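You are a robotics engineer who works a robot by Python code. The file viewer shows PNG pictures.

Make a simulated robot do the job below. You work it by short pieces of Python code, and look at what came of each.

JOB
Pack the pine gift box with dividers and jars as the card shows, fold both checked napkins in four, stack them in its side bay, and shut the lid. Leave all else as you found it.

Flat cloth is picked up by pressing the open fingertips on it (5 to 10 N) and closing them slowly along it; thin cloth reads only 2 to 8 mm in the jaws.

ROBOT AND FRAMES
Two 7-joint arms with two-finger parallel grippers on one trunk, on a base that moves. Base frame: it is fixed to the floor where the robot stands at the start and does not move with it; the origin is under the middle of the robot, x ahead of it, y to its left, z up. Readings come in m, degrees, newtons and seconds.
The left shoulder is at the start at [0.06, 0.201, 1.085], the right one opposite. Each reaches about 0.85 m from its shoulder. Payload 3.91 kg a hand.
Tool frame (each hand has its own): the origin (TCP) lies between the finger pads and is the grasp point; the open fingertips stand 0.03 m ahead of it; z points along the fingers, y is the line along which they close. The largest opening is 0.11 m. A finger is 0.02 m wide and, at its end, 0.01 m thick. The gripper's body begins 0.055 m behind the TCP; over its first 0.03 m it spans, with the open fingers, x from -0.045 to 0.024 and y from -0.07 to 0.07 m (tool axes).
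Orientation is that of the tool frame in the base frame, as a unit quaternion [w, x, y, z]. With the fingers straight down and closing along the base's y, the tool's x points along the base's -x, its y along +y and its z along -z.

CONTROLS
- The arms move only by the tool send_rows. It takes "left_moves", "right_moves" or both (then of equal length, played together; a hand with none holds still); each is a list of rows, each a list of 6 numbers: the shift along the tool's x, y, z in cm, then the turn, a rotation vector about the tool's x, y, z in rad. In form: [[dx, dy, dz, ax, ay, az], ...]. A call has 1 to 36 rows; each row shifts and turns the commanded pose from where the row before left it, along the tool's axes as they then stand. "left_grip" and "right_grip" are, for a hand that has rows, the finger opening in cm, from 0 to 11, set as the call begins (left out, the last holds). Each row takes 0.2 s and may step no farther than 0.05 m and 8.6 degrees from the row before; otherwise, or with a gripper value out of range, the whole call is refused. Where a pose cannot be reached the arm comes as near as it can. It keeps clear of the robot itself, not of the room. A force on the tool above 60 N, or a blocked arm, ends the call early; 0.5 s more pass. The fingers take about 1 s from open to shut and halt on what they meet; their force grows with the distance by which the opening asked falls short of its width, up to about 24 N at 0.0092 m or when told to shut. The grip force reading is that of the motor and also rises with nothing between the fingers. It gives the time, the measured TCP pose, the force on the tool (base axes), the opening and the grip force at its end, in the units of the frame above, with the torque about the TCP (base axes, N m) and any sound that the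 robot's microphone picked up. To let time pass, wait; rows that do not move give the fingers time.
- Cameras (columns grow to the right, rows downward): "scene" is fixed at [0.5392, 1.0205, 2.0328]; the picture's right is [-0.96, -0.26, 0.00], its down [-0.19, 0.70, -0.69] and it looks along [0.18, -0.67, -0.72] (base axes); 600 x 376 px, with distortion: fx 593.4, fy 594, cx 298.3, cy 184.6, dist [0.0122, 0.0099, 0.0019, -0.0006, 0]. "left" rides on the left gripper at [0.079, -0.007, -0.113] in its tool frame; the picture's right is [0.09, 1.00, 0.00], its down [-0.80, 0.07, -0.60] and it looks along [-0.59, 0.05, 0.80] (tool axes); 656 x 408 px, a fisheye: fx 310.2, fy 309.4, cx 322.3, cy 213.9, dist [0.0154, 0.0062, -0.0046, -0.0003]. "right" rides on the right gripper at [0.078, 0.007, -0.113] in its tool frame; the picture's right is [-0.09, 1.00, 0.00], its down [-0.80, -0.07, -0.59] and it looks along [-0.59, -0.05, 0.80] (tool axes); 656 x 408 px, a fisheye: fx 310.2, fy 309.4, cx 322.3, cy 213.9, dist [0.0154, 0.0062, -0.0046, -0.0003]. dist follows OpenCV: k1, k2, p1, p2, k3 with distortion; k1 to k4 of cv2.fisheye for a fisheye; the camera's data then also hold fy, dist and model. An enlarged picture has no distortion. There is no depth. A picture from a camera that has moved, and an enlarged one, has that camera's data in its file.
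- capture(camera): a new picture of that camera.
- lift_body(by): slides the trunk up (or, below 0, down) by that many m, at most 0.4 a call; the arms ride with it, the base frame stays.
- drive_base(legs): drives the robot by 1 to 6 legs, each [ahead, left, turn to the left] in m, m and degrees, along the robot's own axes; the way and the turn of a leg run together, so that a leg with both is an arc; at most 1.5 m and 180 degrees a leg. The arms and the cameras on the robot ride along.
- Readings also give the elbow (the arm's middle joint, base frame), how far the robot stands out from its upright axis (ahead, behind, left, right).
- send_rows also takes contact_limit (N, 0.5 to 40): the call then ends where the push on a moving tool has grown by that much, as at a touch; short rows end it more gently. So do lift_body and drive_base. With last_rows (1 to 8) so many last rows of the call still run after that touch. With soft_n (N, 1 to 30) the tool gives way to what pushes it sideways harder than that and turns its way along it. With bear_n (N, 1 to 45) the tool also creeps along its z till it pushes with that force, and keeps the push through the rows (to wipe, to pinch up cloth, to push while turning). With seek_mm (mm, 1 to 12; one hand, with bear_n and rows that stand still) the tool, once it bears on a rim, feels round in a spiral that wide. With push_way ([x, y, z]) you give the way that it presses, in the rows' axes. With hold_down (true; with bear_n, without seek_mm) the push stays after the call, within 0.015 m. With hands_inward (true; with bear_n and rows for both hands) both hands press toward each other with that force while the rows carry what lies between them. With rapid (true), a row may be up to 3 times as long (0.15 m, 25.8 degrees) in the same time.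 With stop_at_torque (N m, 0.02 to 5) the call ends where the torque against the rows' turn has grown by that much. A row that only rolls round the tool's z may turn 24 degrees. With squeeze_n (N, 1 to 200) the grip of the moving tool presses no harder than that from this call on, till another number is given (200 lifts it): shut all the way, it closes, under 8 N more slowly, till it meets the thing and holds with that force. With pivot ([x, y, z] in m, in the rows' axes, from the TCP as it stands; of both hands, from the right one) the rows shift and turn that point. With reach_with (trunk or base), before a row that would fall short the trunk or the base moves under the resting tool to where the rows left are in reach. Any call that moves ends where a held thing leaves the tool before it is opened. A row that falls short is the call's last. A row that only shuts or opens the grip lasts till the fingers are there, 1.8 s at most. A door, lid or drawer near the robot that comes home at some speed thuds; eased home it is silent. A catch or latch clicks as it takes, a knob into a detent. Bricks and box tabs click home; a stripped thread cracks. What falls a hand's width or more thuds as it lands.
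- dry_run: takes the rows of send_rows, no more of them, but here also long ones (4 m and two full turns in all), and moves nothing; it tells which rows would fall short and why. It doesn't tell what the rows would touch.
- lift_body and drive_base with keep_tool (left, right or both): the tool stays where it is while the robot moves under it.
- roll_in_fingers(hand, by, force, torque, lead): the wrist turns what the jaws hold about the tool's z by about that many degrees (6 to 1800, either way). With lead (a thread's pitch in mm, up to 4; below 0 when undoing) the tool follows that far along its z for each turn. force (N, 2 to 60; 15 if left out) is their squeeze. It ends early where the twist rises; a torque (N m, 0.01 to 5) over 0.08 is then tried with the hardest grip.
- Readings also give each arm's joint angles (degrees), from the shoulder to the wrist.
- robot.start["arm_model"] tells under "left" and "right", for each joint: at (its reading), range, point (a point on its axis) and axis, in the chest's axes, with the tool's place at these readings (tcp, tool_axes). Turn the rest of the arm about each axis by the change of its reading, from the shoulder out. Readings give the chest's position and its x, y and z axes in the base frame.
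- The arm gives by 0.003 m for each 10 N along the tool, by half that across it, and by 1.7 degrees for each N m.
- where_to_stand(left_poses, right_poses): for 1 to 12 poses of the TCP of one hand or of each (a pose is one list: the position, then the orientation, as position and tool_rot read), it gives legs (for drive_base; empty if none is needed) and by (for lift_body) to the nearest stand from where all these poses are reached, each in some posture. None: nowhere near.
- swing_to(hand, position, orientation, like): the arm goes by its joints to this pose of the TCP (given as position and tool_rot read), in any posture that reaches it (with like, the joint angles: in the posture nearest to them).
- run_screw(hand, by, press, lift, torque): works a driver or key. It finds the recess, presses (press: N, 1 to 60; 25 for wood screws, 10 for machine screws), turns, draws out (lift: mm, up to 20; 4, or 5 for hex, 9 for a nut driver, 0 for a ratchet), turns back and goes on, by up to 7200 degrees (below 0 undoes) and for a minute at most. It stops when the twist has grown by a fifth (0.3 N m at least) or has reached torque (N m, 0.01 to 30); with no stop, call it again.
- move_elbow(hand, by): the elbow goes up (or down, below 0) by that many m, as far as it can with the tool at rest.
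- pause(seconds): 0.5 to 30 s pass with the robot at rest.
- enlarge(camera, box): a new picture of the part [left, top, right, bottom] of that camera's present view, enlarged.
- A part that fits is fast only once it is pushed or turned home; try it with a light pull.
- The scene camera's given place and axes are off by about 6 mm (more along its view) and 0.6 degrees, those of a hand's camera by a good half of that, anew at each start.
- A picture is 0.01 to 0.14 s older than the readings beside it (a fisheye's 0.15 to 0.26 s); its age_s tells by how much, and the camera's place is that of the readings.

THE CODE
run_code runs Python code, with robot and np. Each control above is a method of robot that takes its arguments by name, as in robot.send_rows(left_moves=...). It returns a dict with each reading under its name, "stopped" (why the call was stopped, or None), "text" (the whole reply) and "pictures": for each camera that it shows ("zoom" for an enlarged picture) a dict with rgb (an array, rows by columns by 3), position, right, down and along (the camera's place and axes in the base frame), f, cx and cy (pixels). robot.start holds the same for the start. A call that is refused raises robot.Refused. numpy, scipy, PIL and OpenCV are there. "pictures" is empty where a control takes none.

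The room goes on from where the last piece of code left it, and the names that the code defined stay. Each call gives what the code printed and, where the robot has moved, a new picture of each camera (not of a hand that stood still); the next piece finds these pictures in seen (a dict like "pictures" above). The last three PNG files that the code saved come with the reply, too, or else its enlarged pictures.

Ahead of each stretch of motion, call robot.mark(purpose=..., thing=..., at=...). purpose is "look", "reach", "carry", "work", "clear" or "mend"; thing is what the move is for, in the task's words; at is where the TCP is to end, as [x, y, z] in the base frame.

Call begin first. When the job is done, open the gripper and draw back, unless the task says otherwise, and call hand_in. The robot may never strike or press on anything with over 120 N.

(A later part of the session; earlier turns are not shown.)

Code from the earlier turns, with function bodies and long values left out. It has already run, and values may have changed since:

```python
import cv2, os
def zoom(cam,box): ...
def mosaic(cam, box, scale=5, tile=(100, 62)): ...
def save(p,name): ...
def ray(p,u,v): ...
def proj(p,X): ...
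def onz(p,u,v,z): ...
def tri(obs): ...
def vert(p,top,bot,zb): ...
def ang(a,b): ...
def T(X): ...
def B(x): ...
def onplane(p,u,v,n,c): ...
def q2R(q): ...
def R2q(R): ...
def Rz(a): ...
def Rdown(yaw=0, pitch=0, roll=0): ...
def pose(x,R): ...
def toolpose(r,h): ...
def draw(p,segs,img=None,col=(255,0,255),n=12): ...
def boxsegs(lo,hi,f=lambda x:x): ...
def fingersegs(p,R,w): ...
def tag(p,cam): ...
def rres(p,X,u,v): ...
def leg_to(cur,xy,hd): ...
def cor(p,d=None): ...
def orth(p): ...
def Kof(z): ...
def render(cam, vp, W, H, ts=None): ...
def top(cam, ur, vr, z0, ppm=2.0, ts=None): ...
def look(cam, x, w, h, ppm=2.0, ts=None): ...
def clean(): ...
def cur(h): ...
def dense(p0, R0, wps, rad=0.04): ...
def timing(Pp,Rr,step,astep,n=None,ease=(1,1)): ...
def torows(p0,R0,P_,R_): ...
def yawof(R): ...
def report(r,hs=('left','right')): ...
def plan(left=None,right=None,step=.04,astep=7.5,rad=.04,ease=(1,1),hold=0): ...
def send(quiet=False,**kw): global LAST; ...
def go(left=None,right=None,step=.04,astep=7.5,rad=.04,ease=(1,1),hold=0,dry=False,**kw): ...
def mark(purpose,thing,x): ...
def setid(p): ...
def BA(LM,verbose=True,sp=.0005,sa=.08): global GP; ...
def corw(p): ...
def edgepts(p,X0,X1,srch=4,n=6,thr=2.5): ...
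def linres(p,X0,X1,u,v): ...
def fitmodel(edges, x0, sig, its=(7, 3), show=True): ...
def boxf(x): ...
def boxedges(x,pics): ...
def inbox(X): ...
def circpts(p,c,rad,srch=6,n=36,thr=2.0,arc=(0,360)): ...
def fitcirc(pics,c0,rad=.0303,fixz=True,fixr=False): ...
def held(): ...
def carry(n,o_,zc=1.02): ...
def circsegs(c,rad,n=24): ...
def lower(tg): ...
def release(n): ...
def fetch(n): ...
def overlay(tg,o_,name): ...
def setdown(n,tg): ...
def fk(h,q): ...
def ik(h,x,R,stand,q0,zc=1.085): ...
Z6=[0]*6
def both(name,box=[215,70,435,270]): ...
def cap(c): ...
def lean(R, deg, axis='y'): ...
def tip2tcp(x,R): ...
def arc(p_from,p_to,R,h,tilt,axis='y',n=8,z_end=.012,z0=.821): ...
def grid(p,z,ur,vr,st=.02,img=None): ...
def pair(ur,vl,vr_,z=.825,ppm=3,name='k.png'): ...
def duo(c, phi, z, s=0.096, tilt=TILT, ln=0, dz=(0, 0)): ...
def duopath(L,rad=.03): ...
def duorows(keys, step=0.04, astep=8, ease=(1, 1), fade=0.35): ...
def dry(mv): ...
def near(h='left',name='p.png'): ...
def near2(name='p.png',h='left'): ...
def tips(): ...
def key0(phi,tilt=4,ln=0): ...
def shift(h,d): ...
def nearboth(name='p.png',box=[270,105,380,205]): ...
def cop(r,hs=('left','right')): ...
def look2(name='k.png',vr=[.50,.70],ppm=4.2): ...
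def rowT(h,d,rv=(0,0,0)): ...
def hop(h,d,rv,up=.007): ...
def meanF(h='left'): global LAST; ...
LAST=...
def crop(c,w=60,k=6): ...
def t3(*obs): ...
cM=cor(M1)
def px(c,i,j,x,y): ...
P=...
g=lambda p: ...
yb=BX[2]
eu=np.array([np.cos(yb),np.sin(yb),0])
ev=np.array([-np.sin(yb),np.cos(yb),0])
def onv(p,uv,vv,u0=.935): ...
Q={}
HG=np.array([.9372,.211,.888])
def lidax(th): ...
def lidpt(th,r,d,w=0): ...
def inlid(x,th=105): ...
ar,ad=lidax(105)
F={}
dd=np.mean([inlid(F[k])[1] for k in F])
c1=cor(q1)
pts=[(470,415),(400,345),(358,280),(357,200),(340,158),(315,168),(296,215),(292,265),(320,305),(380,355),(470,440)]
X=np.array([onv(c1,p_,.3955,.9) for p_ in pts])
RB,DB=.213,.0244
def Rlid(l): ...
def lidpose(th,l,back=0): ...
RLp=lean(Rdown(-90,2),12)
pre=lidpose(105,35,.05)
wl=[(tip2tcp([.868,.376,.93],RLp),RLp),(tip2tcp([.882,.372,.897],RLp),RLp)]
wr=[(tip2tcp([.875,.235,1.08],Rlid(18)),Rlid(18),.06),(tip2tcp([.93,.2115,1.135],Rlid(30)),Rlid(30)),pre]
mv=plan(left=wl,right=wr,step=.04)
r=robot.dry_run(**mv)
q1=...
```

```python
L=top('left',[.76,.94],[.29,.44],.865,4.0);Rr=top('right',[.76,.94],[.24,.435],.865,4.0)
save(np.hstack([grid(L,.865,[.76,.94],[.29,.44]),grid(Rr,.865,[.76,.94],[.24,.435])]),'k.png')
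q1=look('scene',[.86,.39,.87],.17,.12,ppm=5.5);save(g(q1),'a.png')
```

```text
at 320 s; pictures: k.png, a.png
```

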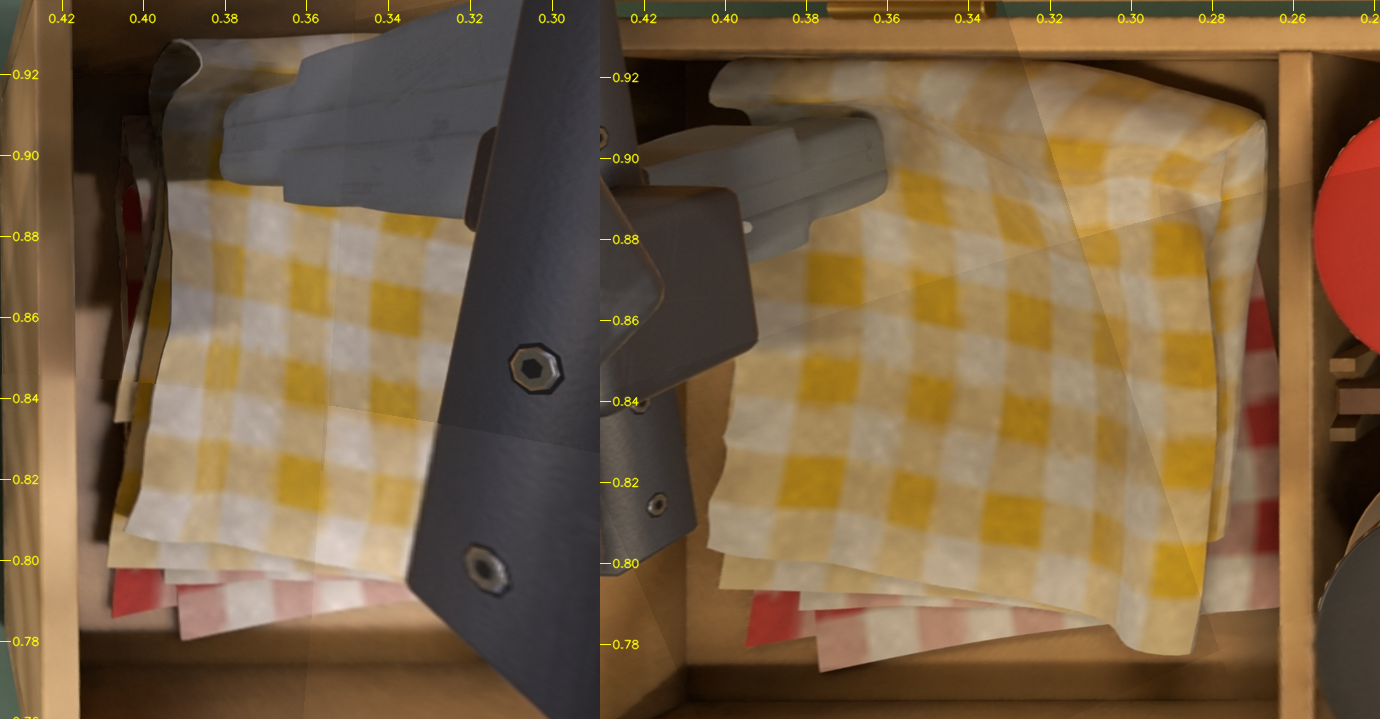

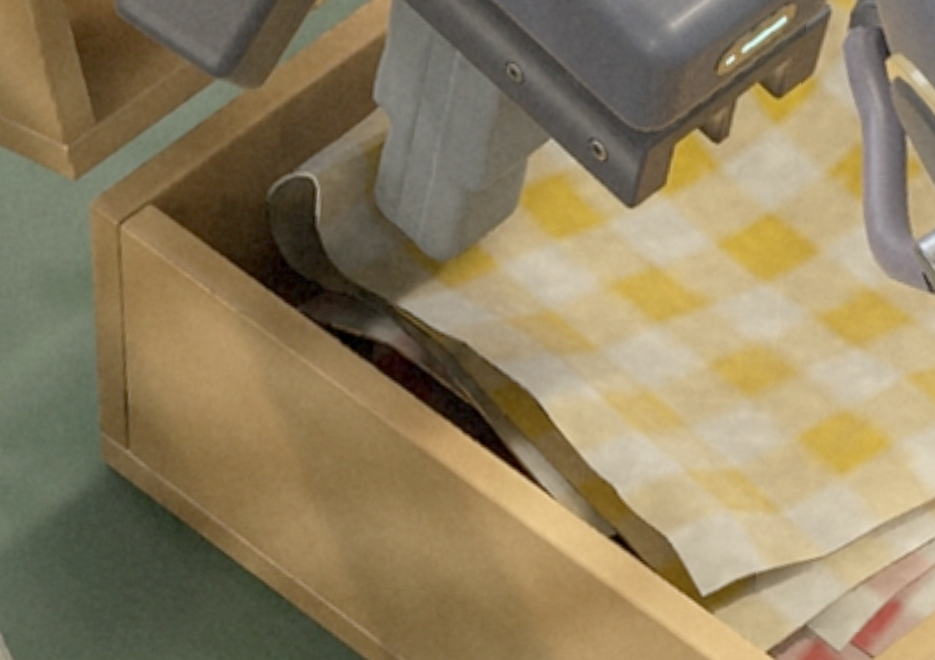

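```python
w3=[(tip2tcp([.900,.370,.895],RLp),RLp,.015),(tip2tcp([.904,.325,.912],RLp),RLp)]
mark('reach','fold of the yellow checked napkin',w3[-1][0])
go(left=w3,step=.025)
L=top('left',[.76,.94],[.29,.44],.865,4.0);Rr=top('right',[.76,.94],[.24,.435],.865,4.0)
save(np.hstack([grid(L,.865,[.76,.94],[.29,.44]),grid(Rr,.865,[.76,.94],[.24,.435])]),'k.png')
q1=look('scene',[.86,.36,.87],.19,.15,ppm=5);save(g(q1),'a.png')
```

```text
t 321.3 stopped: None
  left [0.8976 0.3256 0.9418] ypr [-90.56   2.07  12.16] F [ 0.1 -0.1  0. ] M [-0.01  0.04  0.  ] w 0.0 gf 19.1 j [-21.9, 71.4, 2.0, 43.7, -26.0, 62.3, -58.2]
  > left joints allow a turn about the tool's z of: [120.0, -250.0]
  > stops so far: 2, the hardest at 107 N
at 321 s; pictures: scene, left, k.png, a.png
```

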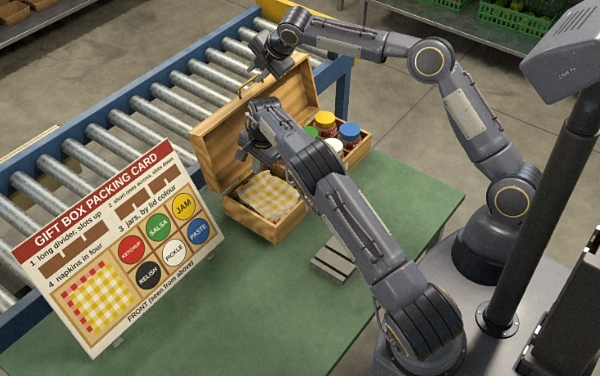

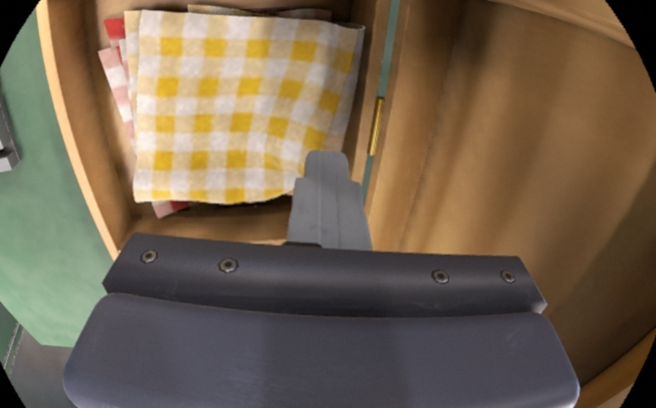

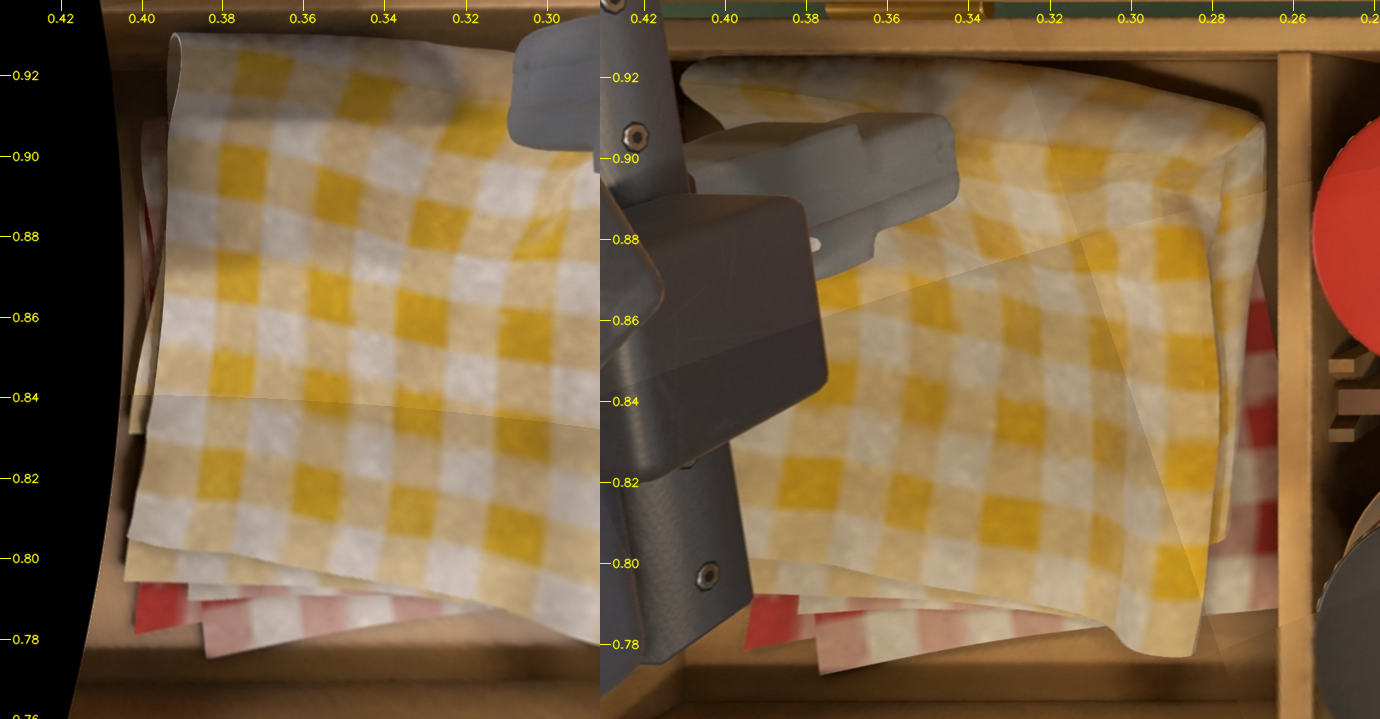

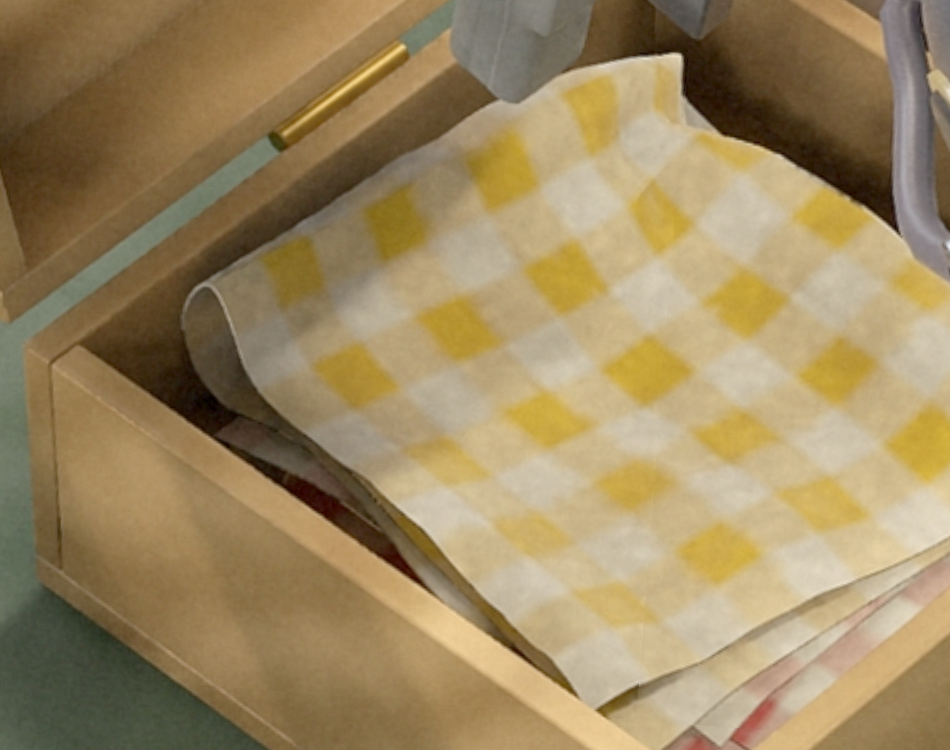

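```python
cL,cR,cA=cor(L),cor(Rr),cor(q1)
print('loop left top',t3((cL,177,36),(cA,208,285)))
X=np.array([onv(cA,p_,.392,.9) for p_ in [(350,465),(250,380),(225,310),(207,284),(183,320),(205,385),(270,425)]]);print(X.round(4))
print('far right corner',t3((cR,1262-600,118),(cA,680,54)))
# checks seen in both the scene and left views
for nm,l_,s_ in [('a',(265,72),(293,268)),('b',(368,95),(394,220)),('c',(243,172),(355,373)),('d',(337,197),(458,326)),('e',(440,225),(567,275)),('f',(238,275),(445,458)),('g',(328,298),(545,418)),('h',(420,320),(648,370)),('i',(526,335),(745,300)),('j',(540,245),(660,215))]:
    print(nm,t3((cL,)+l_,(cA,)+s_))
# handle, in the right hand's camera
hr=look('right',lidpt(105,RB,DB),.13,.13,ppm=4.5);ch=cor(hr)
segs=[(B(lidpt(105,RB,DB,-.045)),B(lidpt(105,RB,DB,.045)))]+[(B(lidpt(105,RB,DB,w)),B(lidpt(105,.1845,DB,w))) for w in (-.045,.045)]
i1=draw(ch,segs)
hs=look('scene',lidpt(105,RB,DB),.13,.13,ppm=4.5);i2=draw(cor(hs),segs)
save(np.hstack([i1,i2]),'a.png')
```

```text
loop left top (array([0.9234, 0.3922, 0.8819]), [0.0002, 0.0002])
[[0.8842 0.3919 0.8582]
 [0.9119 0.3921 0.8625]
 [0.9184 0.3922 0.8781]
 [0.9233 0.3922 0.8821]
 [0.9306 0.3923 0.8664]
 [0.925  0.3922 0.8514]
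 [0.9066 0.3921 0.8532]]
far right corner (array([0.9109, 0.2671, 0.8656]), [0.0001, 0.0001])
a (array([0.9183, 0.3718, 0.8747]), [0.0009, 0.0009])
b (array([0.9126, 0.3484, 0.8756]), [0.0012, 0.0012])
c (array([0.8971, 0.3755, 0.8628]), [0.0013, 0.0013])
d (array([0.8904, 0.3526, 0.8643]), [0.0013, 0.0013])
e (array([0.883 , 0.3286, 0.867 ]), [0.0015, 0.0015])
f (array([0.8713, 0.3762, 0.858 ]), [0.0013, 0.0013])
g (array([0.8654, 0.3532, 0.8567]), [0.0017, 0.0017])
h (array([0.8594, 0.3298, 0.8574]), [0.0015, 0.0015])
i (array([0.8556, 0.3055, 0.8626]), [0.0015, 0.0015])
j (array([0.8773, 0.3078, 0.8732]), [0.0014, 0.0014])
at 321 s; pictures: a.png
```

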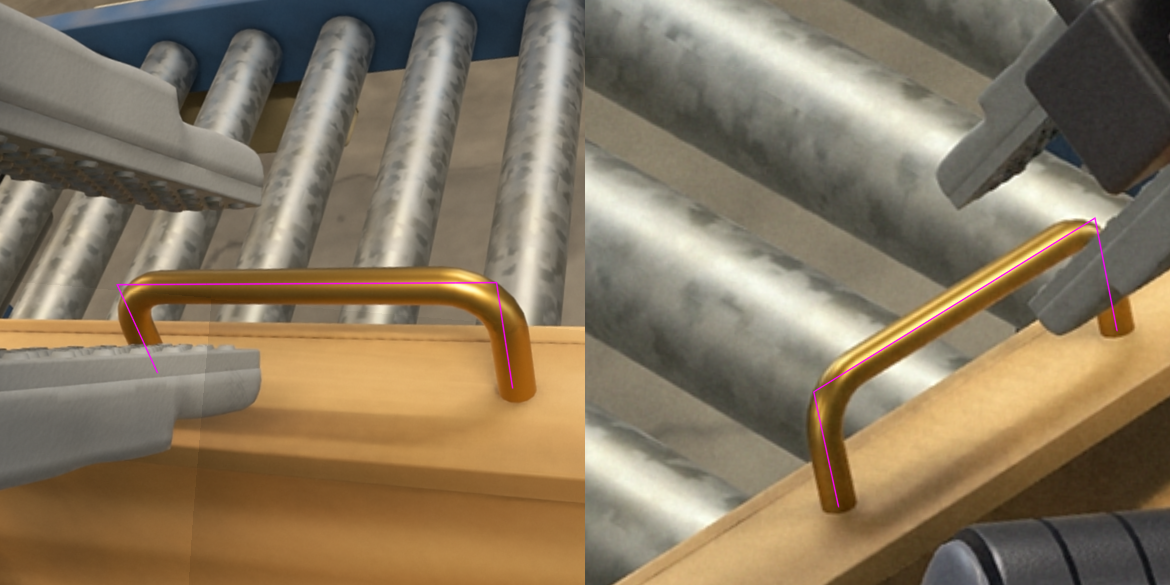

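```python
RLe=Rdown(-60,10)
wl=[(np.array([.875,.335,1.0]),lean(Rdown(-90,2),10),.05),(np.array([.74,.42,1.04]),Rdown(-78,5),.08),(np.array([.64,.53,1.04]),RLe)]
gp=lidpose(105,35)
mv=plan(left=wl,right=[gp],step=.04)
r=robot.dry_run(**mv);print(len(mv['left_moves']),r['text'])
if 'every row is in reach' in r['text']:
    mark('reach','handle of the gift box lid',gp[0])
    send(**mv,left_grip=6)
    hr=look('right',lidpt(105,RB,DB),.13,.13,ppm=4.5);hs=look('scene',lidpt(105,RB,DB),.13,.13,ppm=4.5)
    save(np.hstack([hr['rgb'],hs['rgb']]),'a.png')
    print(cur('right')[0],gp[0])
```

```text
11 every row is in reach
t 324.0 stopped: None
  left [0.6383 0.5307 1.0384] ypr [-59.83  10.02   0.16] F [ 0.2 -0.1 -0.1] M [0.01 0.03 0.  ] w 0.0603 gf 0.2 j [-10.9, 12.8, -1.9, 113.6, -15.2, 51.0, -42.3]
  right [1.0071 0.2128 1.1004] ypr [ 90.61  -0.22 -35.14] F [0.1 0.  0.3] M [-0.02  0.02 -0.01] w 0.0238 gf 0.0 j [-7.5, 59.9, 11.9, 33.9, -39.2, 57.6, -73.8]
  > left joints allow a turn about the tool's z of: [140.0, -290.0]
  > right joints allow a turn about the tool's z of: [260.0, -100.0]
  > stops so far: 2, the hardest at 107 N
[1.0071 0.2128 1.1004] [1.0067 0.2117 1.1005]
at 324 s; pictures: scene, right, left, a.png
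```

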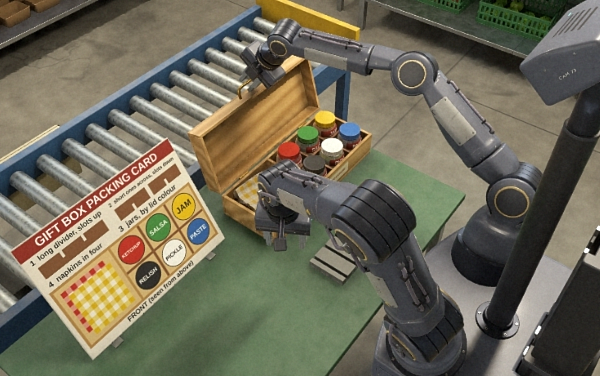

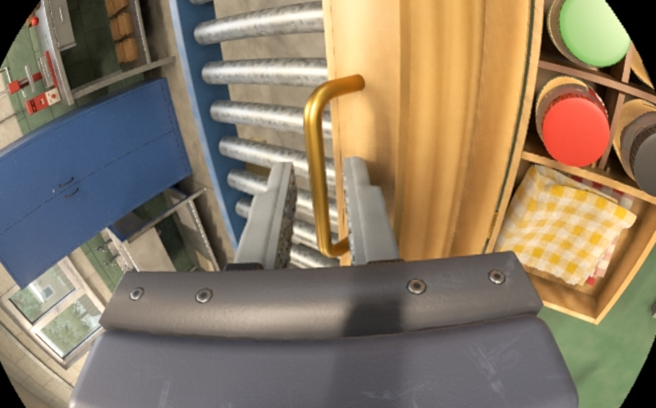

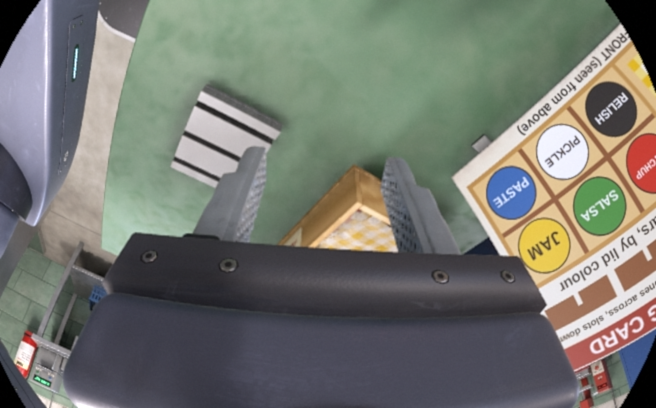

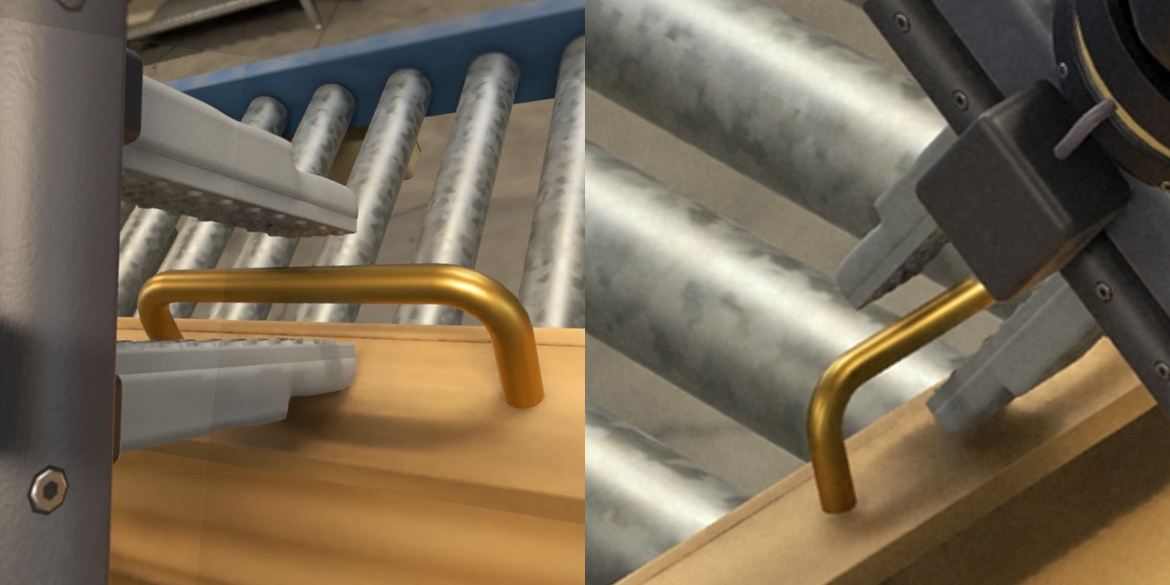

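```python
q1=look('scene',[.845,.21,.89],.48,.36,ppm=2.2);save(g(q1),'a.png')
q2=zoom('scene',[5,130,235,370]);save(q2,'b.png')
Rr=top('right',[.74,.95],[-.02,.44],.89,2.4);save(g(Rr),'c.png')
```

```text
at 324 s; pictures: a.png, b.png, c.png
```

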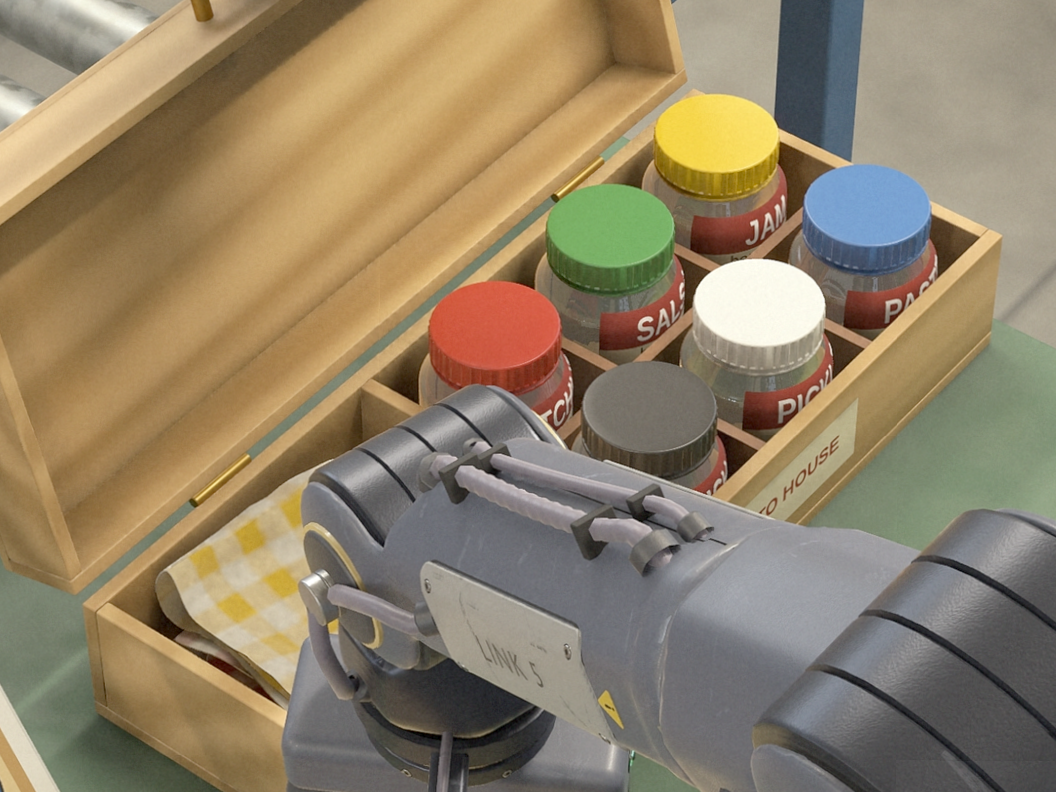

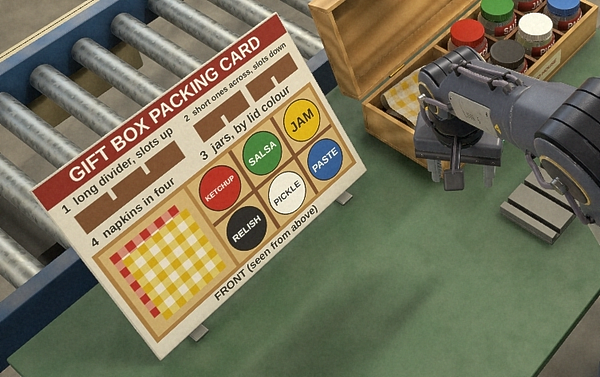

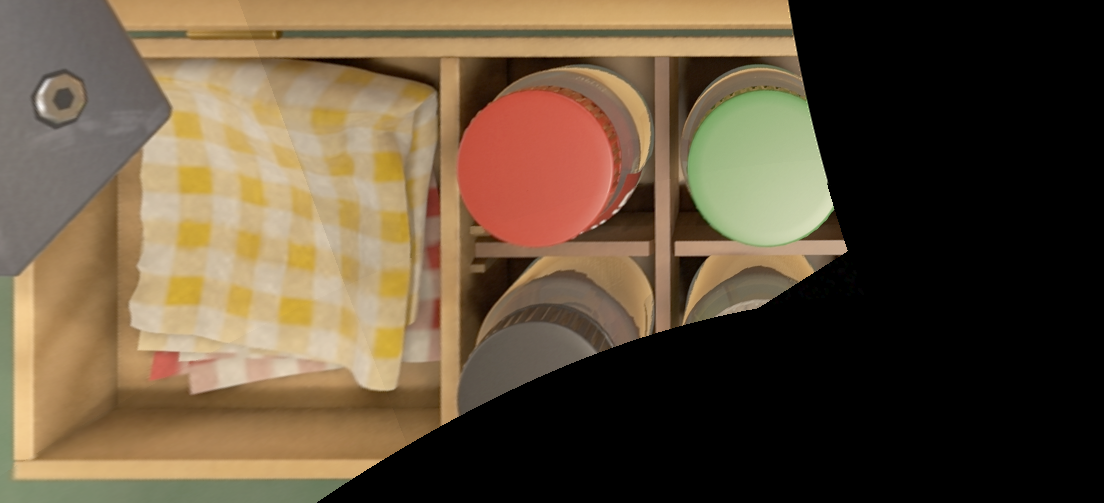

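```python
ll=lambda th:35+15*(105-th)/105
def arc(ths):
    p0,R0=cur('right');w=[lidpose(t,ll(t)) for t in ths]
    return torows(p0,R0,np.array([x[0] for x in w]),np.array([x[1] for x in w]))
mark('work','lid of the gift box',lidpose(0,50)[0])
r=send(right_moves=[Z6],right_grip=0,squeeze_n=9)
F0=np.array(r['right_ft_force'])
ok=0.003<r['right_gripper_width']<0.011 and np.linalg.norm(F0)<8
if ok:
    r=send(right_moves=arc([103.5,101.5,99.5]),contact_limit=10)
    ok=r['stopped'] is None and np.linalg.norm(r['right_ft_force'])<9
if ok:
    w=np.array([.35,.6,.85,1,1,1,1,1,1,1,1,.9,.7,.5,.3]);ths=99.5-(99.5-6)*np.cumsum(w)/w.sum()
    r=send(right_moves=arc(ths))
    q1=look('scene',[.80,.15,.90],.36,.28,ppm=2.5);save(g(q1),'a.png')
```

```text
t 325.5 stopped: None
  right [1.0061 0.2133 1.1005] ypr [ 89.98  -0.12 -34.65] F [-2.   0.4  0.2] M [ 0.03  0.06 -0.16] w 0.0078 gf 18.0 j [-7.7, 60.2, 11.7, 33.3, -39.1, 58.5, -73.3]
  > right joints allow a turn about the tool's z of: [260.0, -100.0]
  > stops so far: 2, the hardest at 107 N
t 326.7 stopped: None
  right [0.9883 0.2129 1.1065] ypr [ 90.61   0.17 -35.85] F [ 1.2  3.9 -1.4] M [ 0.27 -0.   -0.19] w 0.0078 gf 18.5 j [-7.2, 54.2, 11.1, 43.8, -39.7, 53.6, -70.2]
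  > right joints allow a turn about the tool's z of: [260.0, -100.0]
  > stops so far: 2, the hardest at 107 N
t 330.1 stopped: None
  right [0.7161 0.2085 0.9449] ypr [ 90.78  -0.7  -49.17] F [ 2.7  7.1 -1.4] M [ 0.15  0.04 -0.01] w 0.0078 gf 18.5 j [-9.7, 34.7, -0.3, 131.3, -148.0, 39.7, 54.2]
  > right joints allow a turn about the tool's z of: [220.0, -250.0]
  > stops so far: 2, the hardest at 107 N
at 330 s; pictures: scene, right, a.png
```

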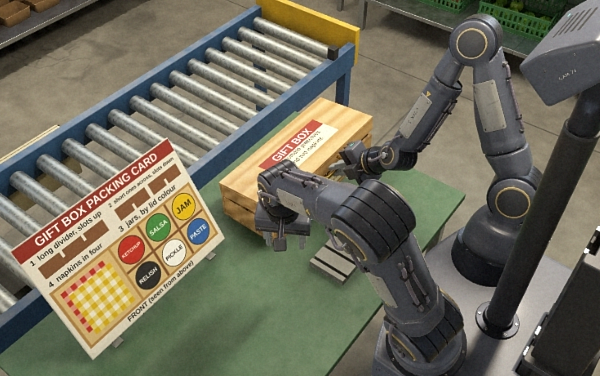

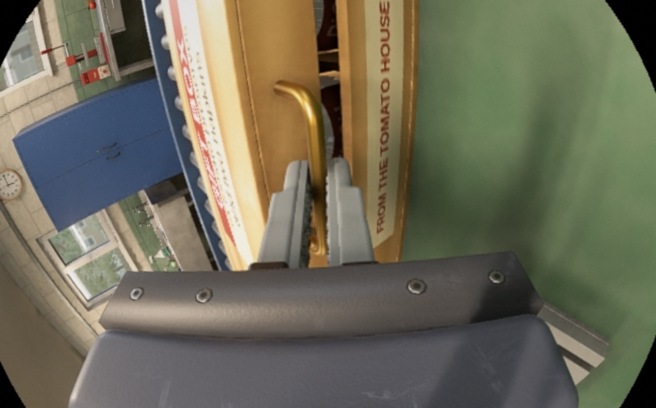

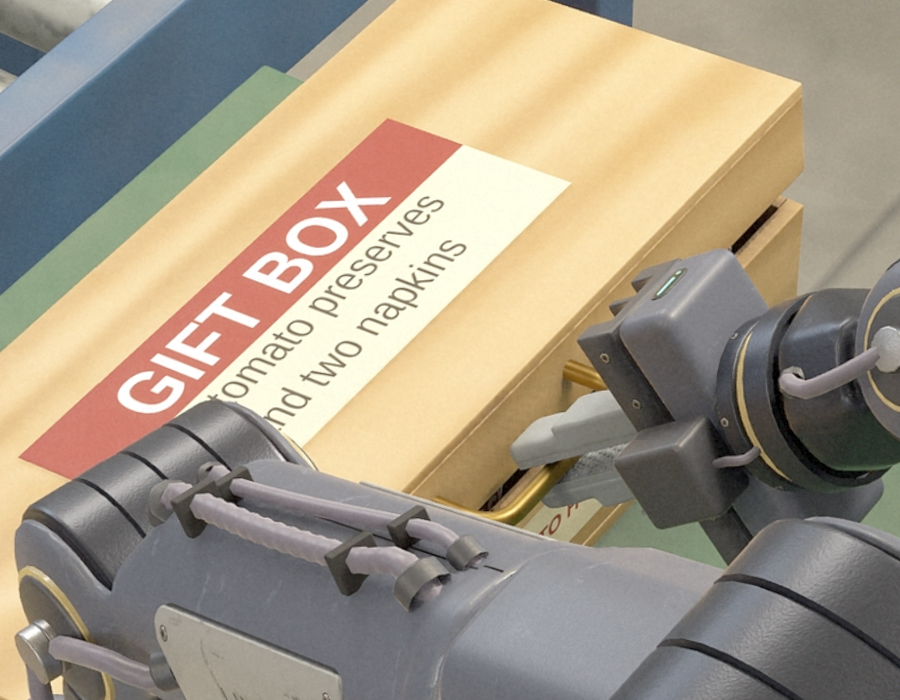

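```python
print(cur('right')[0],lidpose(6,ll(6))[0],T(np.array(LAST['right_ft_force'])))
p0,R0=cur('right');w=[lidpose(t,ll(t)) for t in [4.8,3.6,2.5,1.5,.7,.1,-.4]]
rows=torows(p0,R0,np.array([x[0]+[0,.0012,0] for x in w]),np.array([x[1] for x in w]))
r=send(right_moves=rows,contact_limit=8)
print(r['text'][:900]);print(T(np.array(r['right_ft_force'])), inlid(cur('right')[0]+.016*T(cur('right')[1][:,2]),0))
q1=look('scene',[.77,.03,.89],.14,.12,ppm=4.5);q2=look('right',[.752,.17,.888],.12,.12,ppm=4.5)
save(np.hstack([g(q1),g(q2)]),'a.png')
```

```text
[0.7161 0.2085 0.9449] [0.7158 0.2091 0.945 ] [ 2.6556  7.0935 -1.4   ]
t 332.3 stopped: stopped in row 7 (right hand): the force on the tool changed by as much as was asked; the commanded pose now lies on the row's line, as far along as the tool got
  right [0.7125 0.2083 0.9251] ypr [ 90.7   -0.43 -50.41] F [0.2 3.8 1.7] M [ 0.   -0.01  0.  ] w 0.0077 gf 18.2 j [-6.8, 39.2, 1.1, 132.0, -153.2, 45.4, 58.2]
  > right joints allow a turn about the tool's z of: [210.0, -250.0]
  > stops so far: 2, the hardest at 107 N
  > stopped in row 7 (right hand): the force on the tool changed by as much as was asked; the commanded pose now lies on the row's line, as far along as the tool got
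t: 332.3
left_position: [0.7899, 0.256, 1.0383]
left_tool_rot: [0.066, 0.652, 0.754, -0.055]
left_ft_force: [0.1, -0.5, 0.0]
left_ft_torque: [0.05, 0.02, -0.01]
left_gripper_width: 0.0603
left_gripper_force: 0.1
left_joint angles: [-10.9, 13.0, -1.9, 113.3, -15.2, 51.2, -42.4]
left_elbow: [0.589, 0.476, 1.402]
right_position: [0.7389, -0.0712, 0.9251]
right_tool_rot: [0.238, -0.513, 0.745, -0.353]
right_ft_force: [1.6, 3.5, 1.7]
right_ft_torque: [0.0, -0.01, 0.0]
right_gripper_width: 0.0077
right_gripper_force: 18.2
right_joint angles: [-6.8, 39.2, 1.1, 132.0, -153.2, 45.4, 58.2]
right_elbow: [0.504, -0.103, 1.343]
right joints allow a turn about the tool's z of: [210.0, -250.0]
trunk travel left (down, up): [-0.532, 0.058]
robot x, y, heading: [0.3528, 0.2484, -21.9]
stands out: [0.51, 0.29, 0.37, 0.33]
chest position: [0.3531, 0.247, 1.0875]
chest axes: [[0.9276, -0.3736, -0.0016], [0.
[0.1858 3.8439 1.7   ] [ 0.2124  0.0269 -0.0007]
at 332 s; pictures: scene, right, a.png
```

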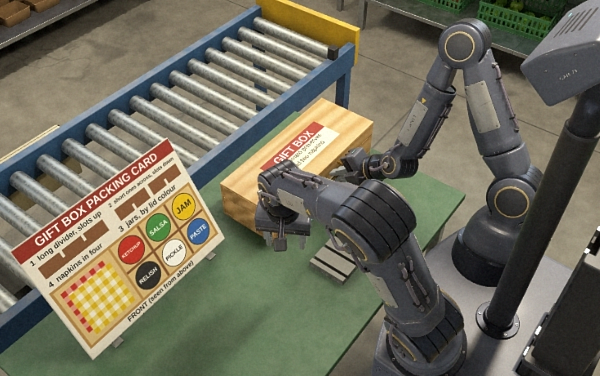

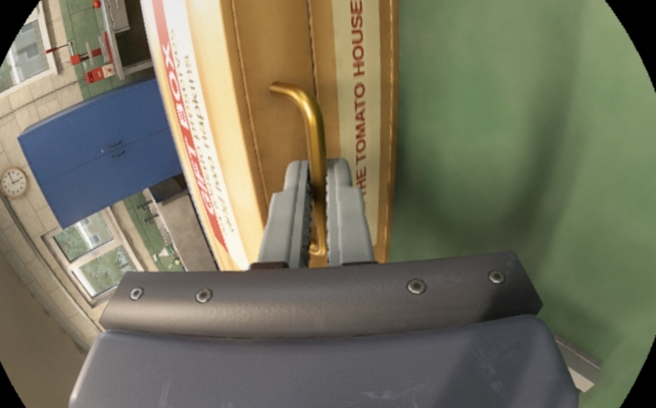

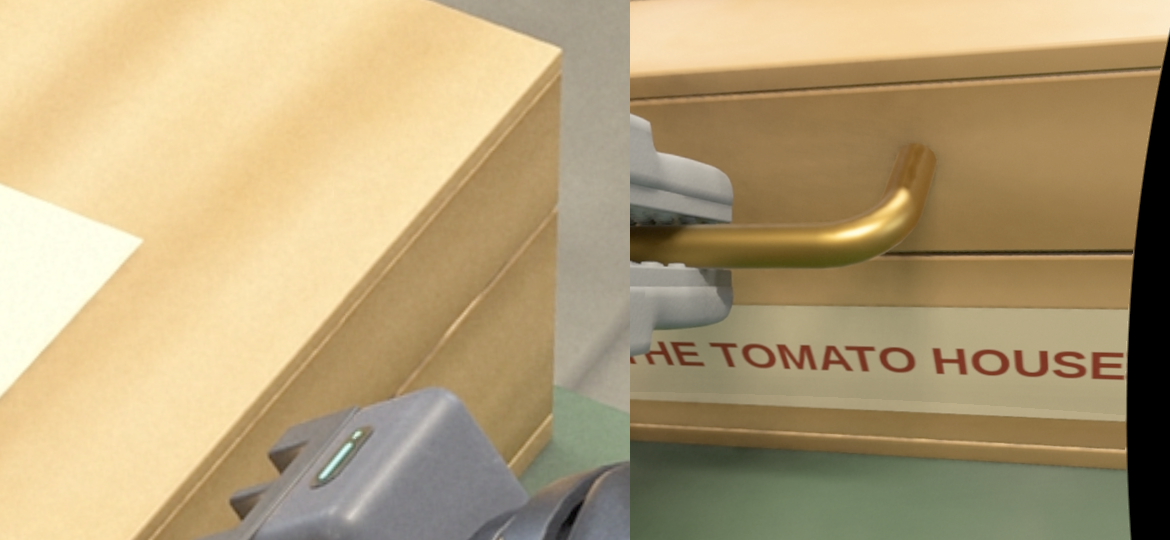

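```python
p0,R0=cur('right')
wr=[(p0-.045*T(R0[:,2]),R0,.02),(np.array([.635,.14,1.04]),Rlid(33))]
mv=plan(right=wr,step=.03)
r=robot.dry_run(**mv);print(len(mv['right_moves']),r['text'])
if 'every row is in reach' in r['text']:
    mark('clear','lid of the gift box',wr[-1][0])
    send(right_moves=[Z6],right_grip=2.0)
    send(right_moves=mv['right_moves'])
    q1=look('scene',[.82,.21,.89],.52,.40,ppm=2.0);save(g(q1),'a.png')
    print(LAST['text'][-500:])
```

```text
8 every row is in reach
t 333.8 stopped: None
  right [0.7127 0.2077 0.925 ] ypr [ 90.74  -0.56 -50.32] F [0.4 0.4 0.2] M [-0.06  0.04 -0.05] w 0.0197 gf 0.0 j [-6.8, 39.1, 1.1, 132.0, -153.1, 45.3, 58.1]
  > right joints allow a turn about the tool's z of: [210.0, -250.0]
  > stops so far: 2, the hardest at 107 N
t 335.8 stopped: None
  right [0.6338 0.139  1.0411] ypr [ 90.03  -0.38 -32.85] F [0.2 0.3 0.1] M [-0.05  0.02 -0.03] w 0.0197 gf 0.2 j [-19.1, 0.2, -12.4, 133.0, -57.4, 24.8, -40.8]
  > right joints allow a turn about the tool's z of: [210.0, -130.0]
  > stops so far: 2, the hardest at 107 N
dth: 0.0197
right_gripper_force: 0.2
right_joint angles: [-19.1, 0.2, -12.4, 133.0, -57.4, 24.8, -40.8]
right_elbow: [0.29, -0.07, 1.405]
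right joints allow a turn about the tool's z of: [210.0, -130.0]
trunk travel left (down, up): [-0.532, 0.058]
robot x, y, heading: [0.3529, 0.2484, -21.9]
stands out: [0.46, 0.29, 0.37, 0.38]
chest position: [0.3524, 0.2466, 1.0875]
chest axes: [[0.9276, -0.3735, -0.0011], [0.3735, 0.9276, 0.0001], [0.0009, -0.0005, 1.0]]
stops so far: 2, the hardest at 107 N
at 336 s; pictures: scene, right, a.png
```

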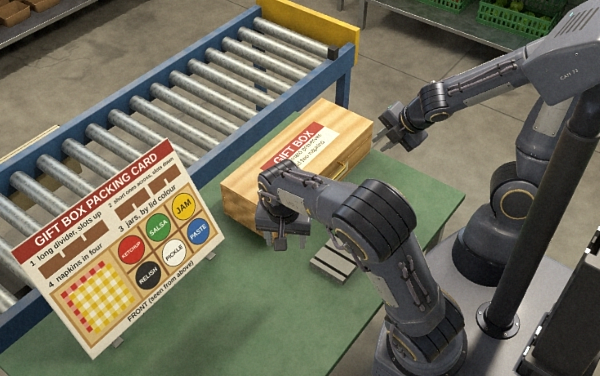

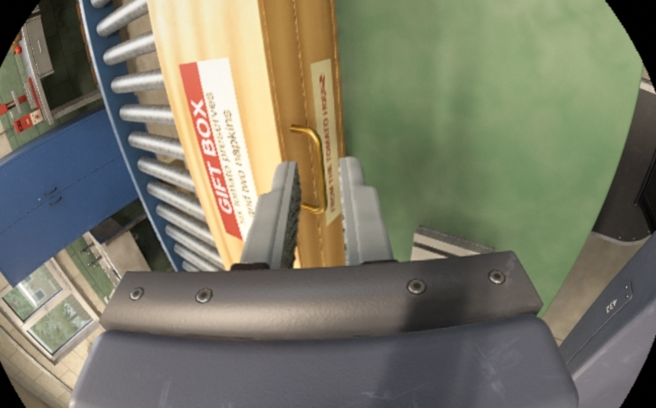

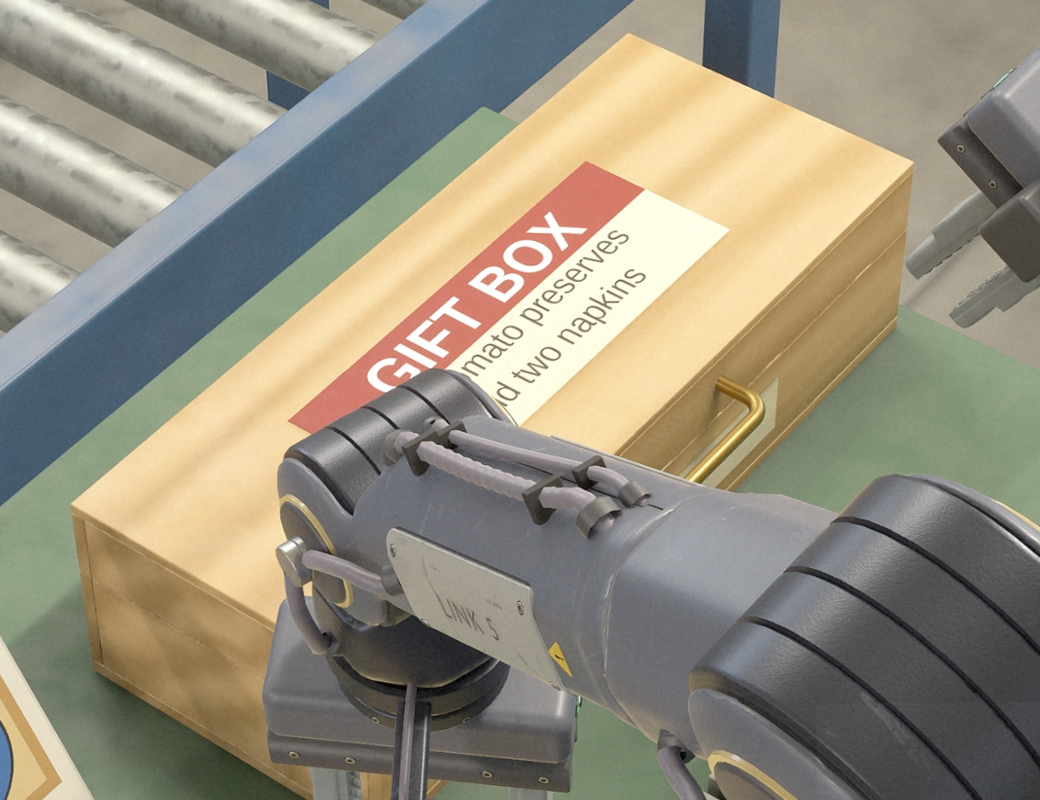

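```python
cA=cor(q1)
for nm,p_,z_ in [('top back left',(71,504),.9325),('top back right',(628,33),.9325),('top front right',(913,162),.9325),('rim front right',(907,228),.888)]:
    print(nm,T(onz(cA,*p_,z_)).round(4))
s0=robot.start['pictures']['scene']['rgb'];s1=cap('scene')['rgb']
save(cv2.resize(np.vstack([s0,s1]),None,fx=1.6,fy=1.6,interpolation=cv2.INTER_CUBIC),'a.png')
q2=look('left',[.76,.42,.885],.11,.11,ppm=4.5);q3=look('right',[.752,.28,.885],.24,.11,ppm=4.5)
n=min(len(q2['rgb']),len(q3['rgb']));save(np.hstack([g(q2)[:n],g(q3)[:n]]),'b.png')
```

```text
top back left [0.9344 0.4312 0.9325]
top back right [ 0.9376 -0.0109  0.9325]
top front right [ 0.7571 -0.013   0.9325]
rim front right [ 0.7562 -0.0126  0.888 ]
at 336 s; pictures: a.png, b.png
```

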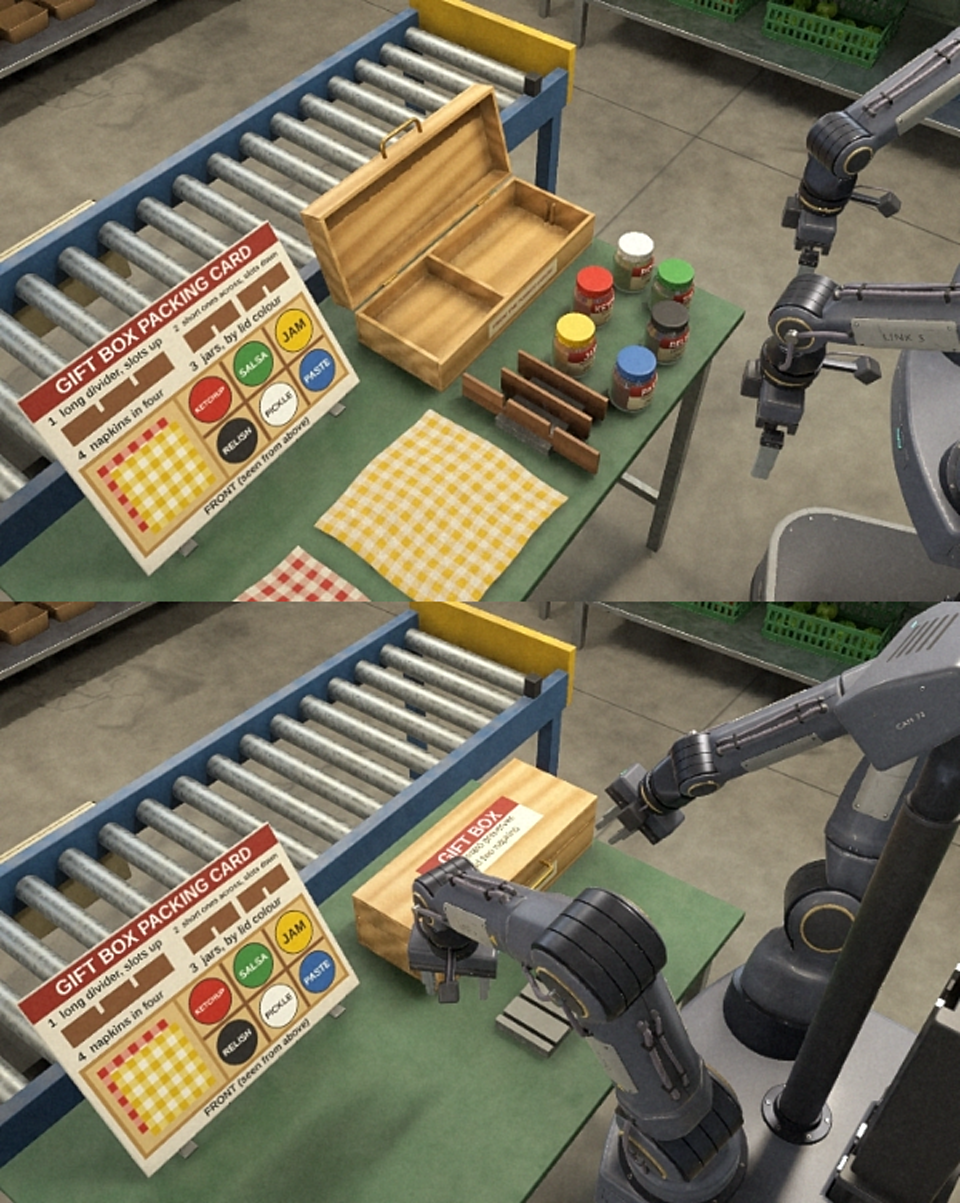

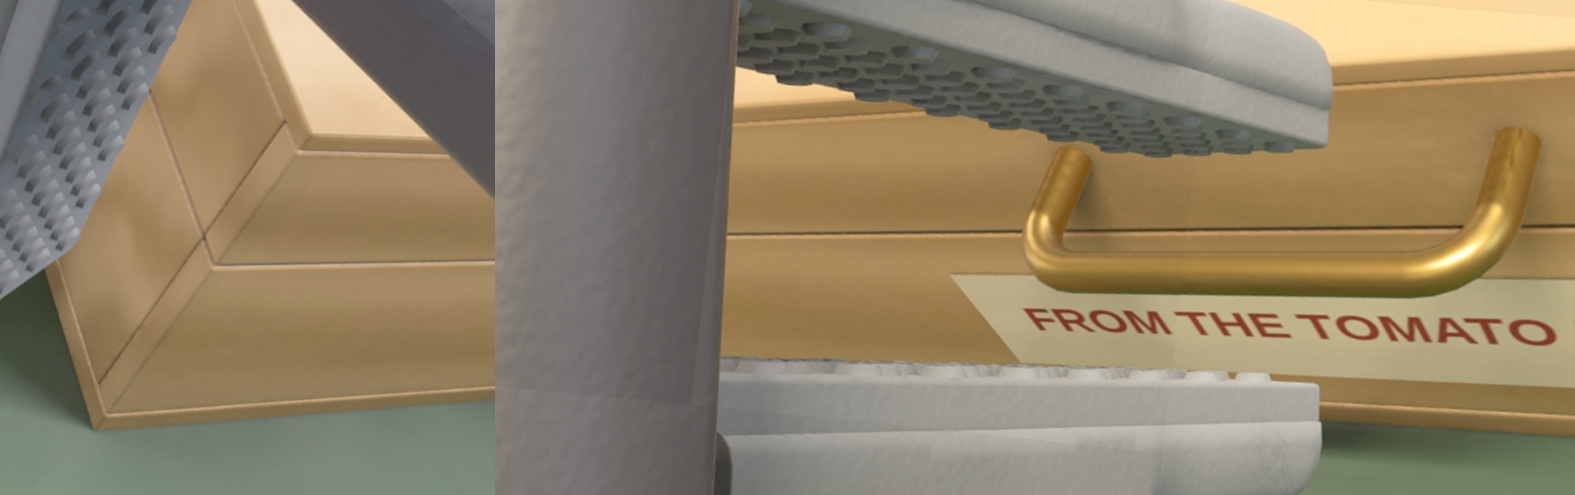

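Request:
hand_in()

```text
Handed in.
```

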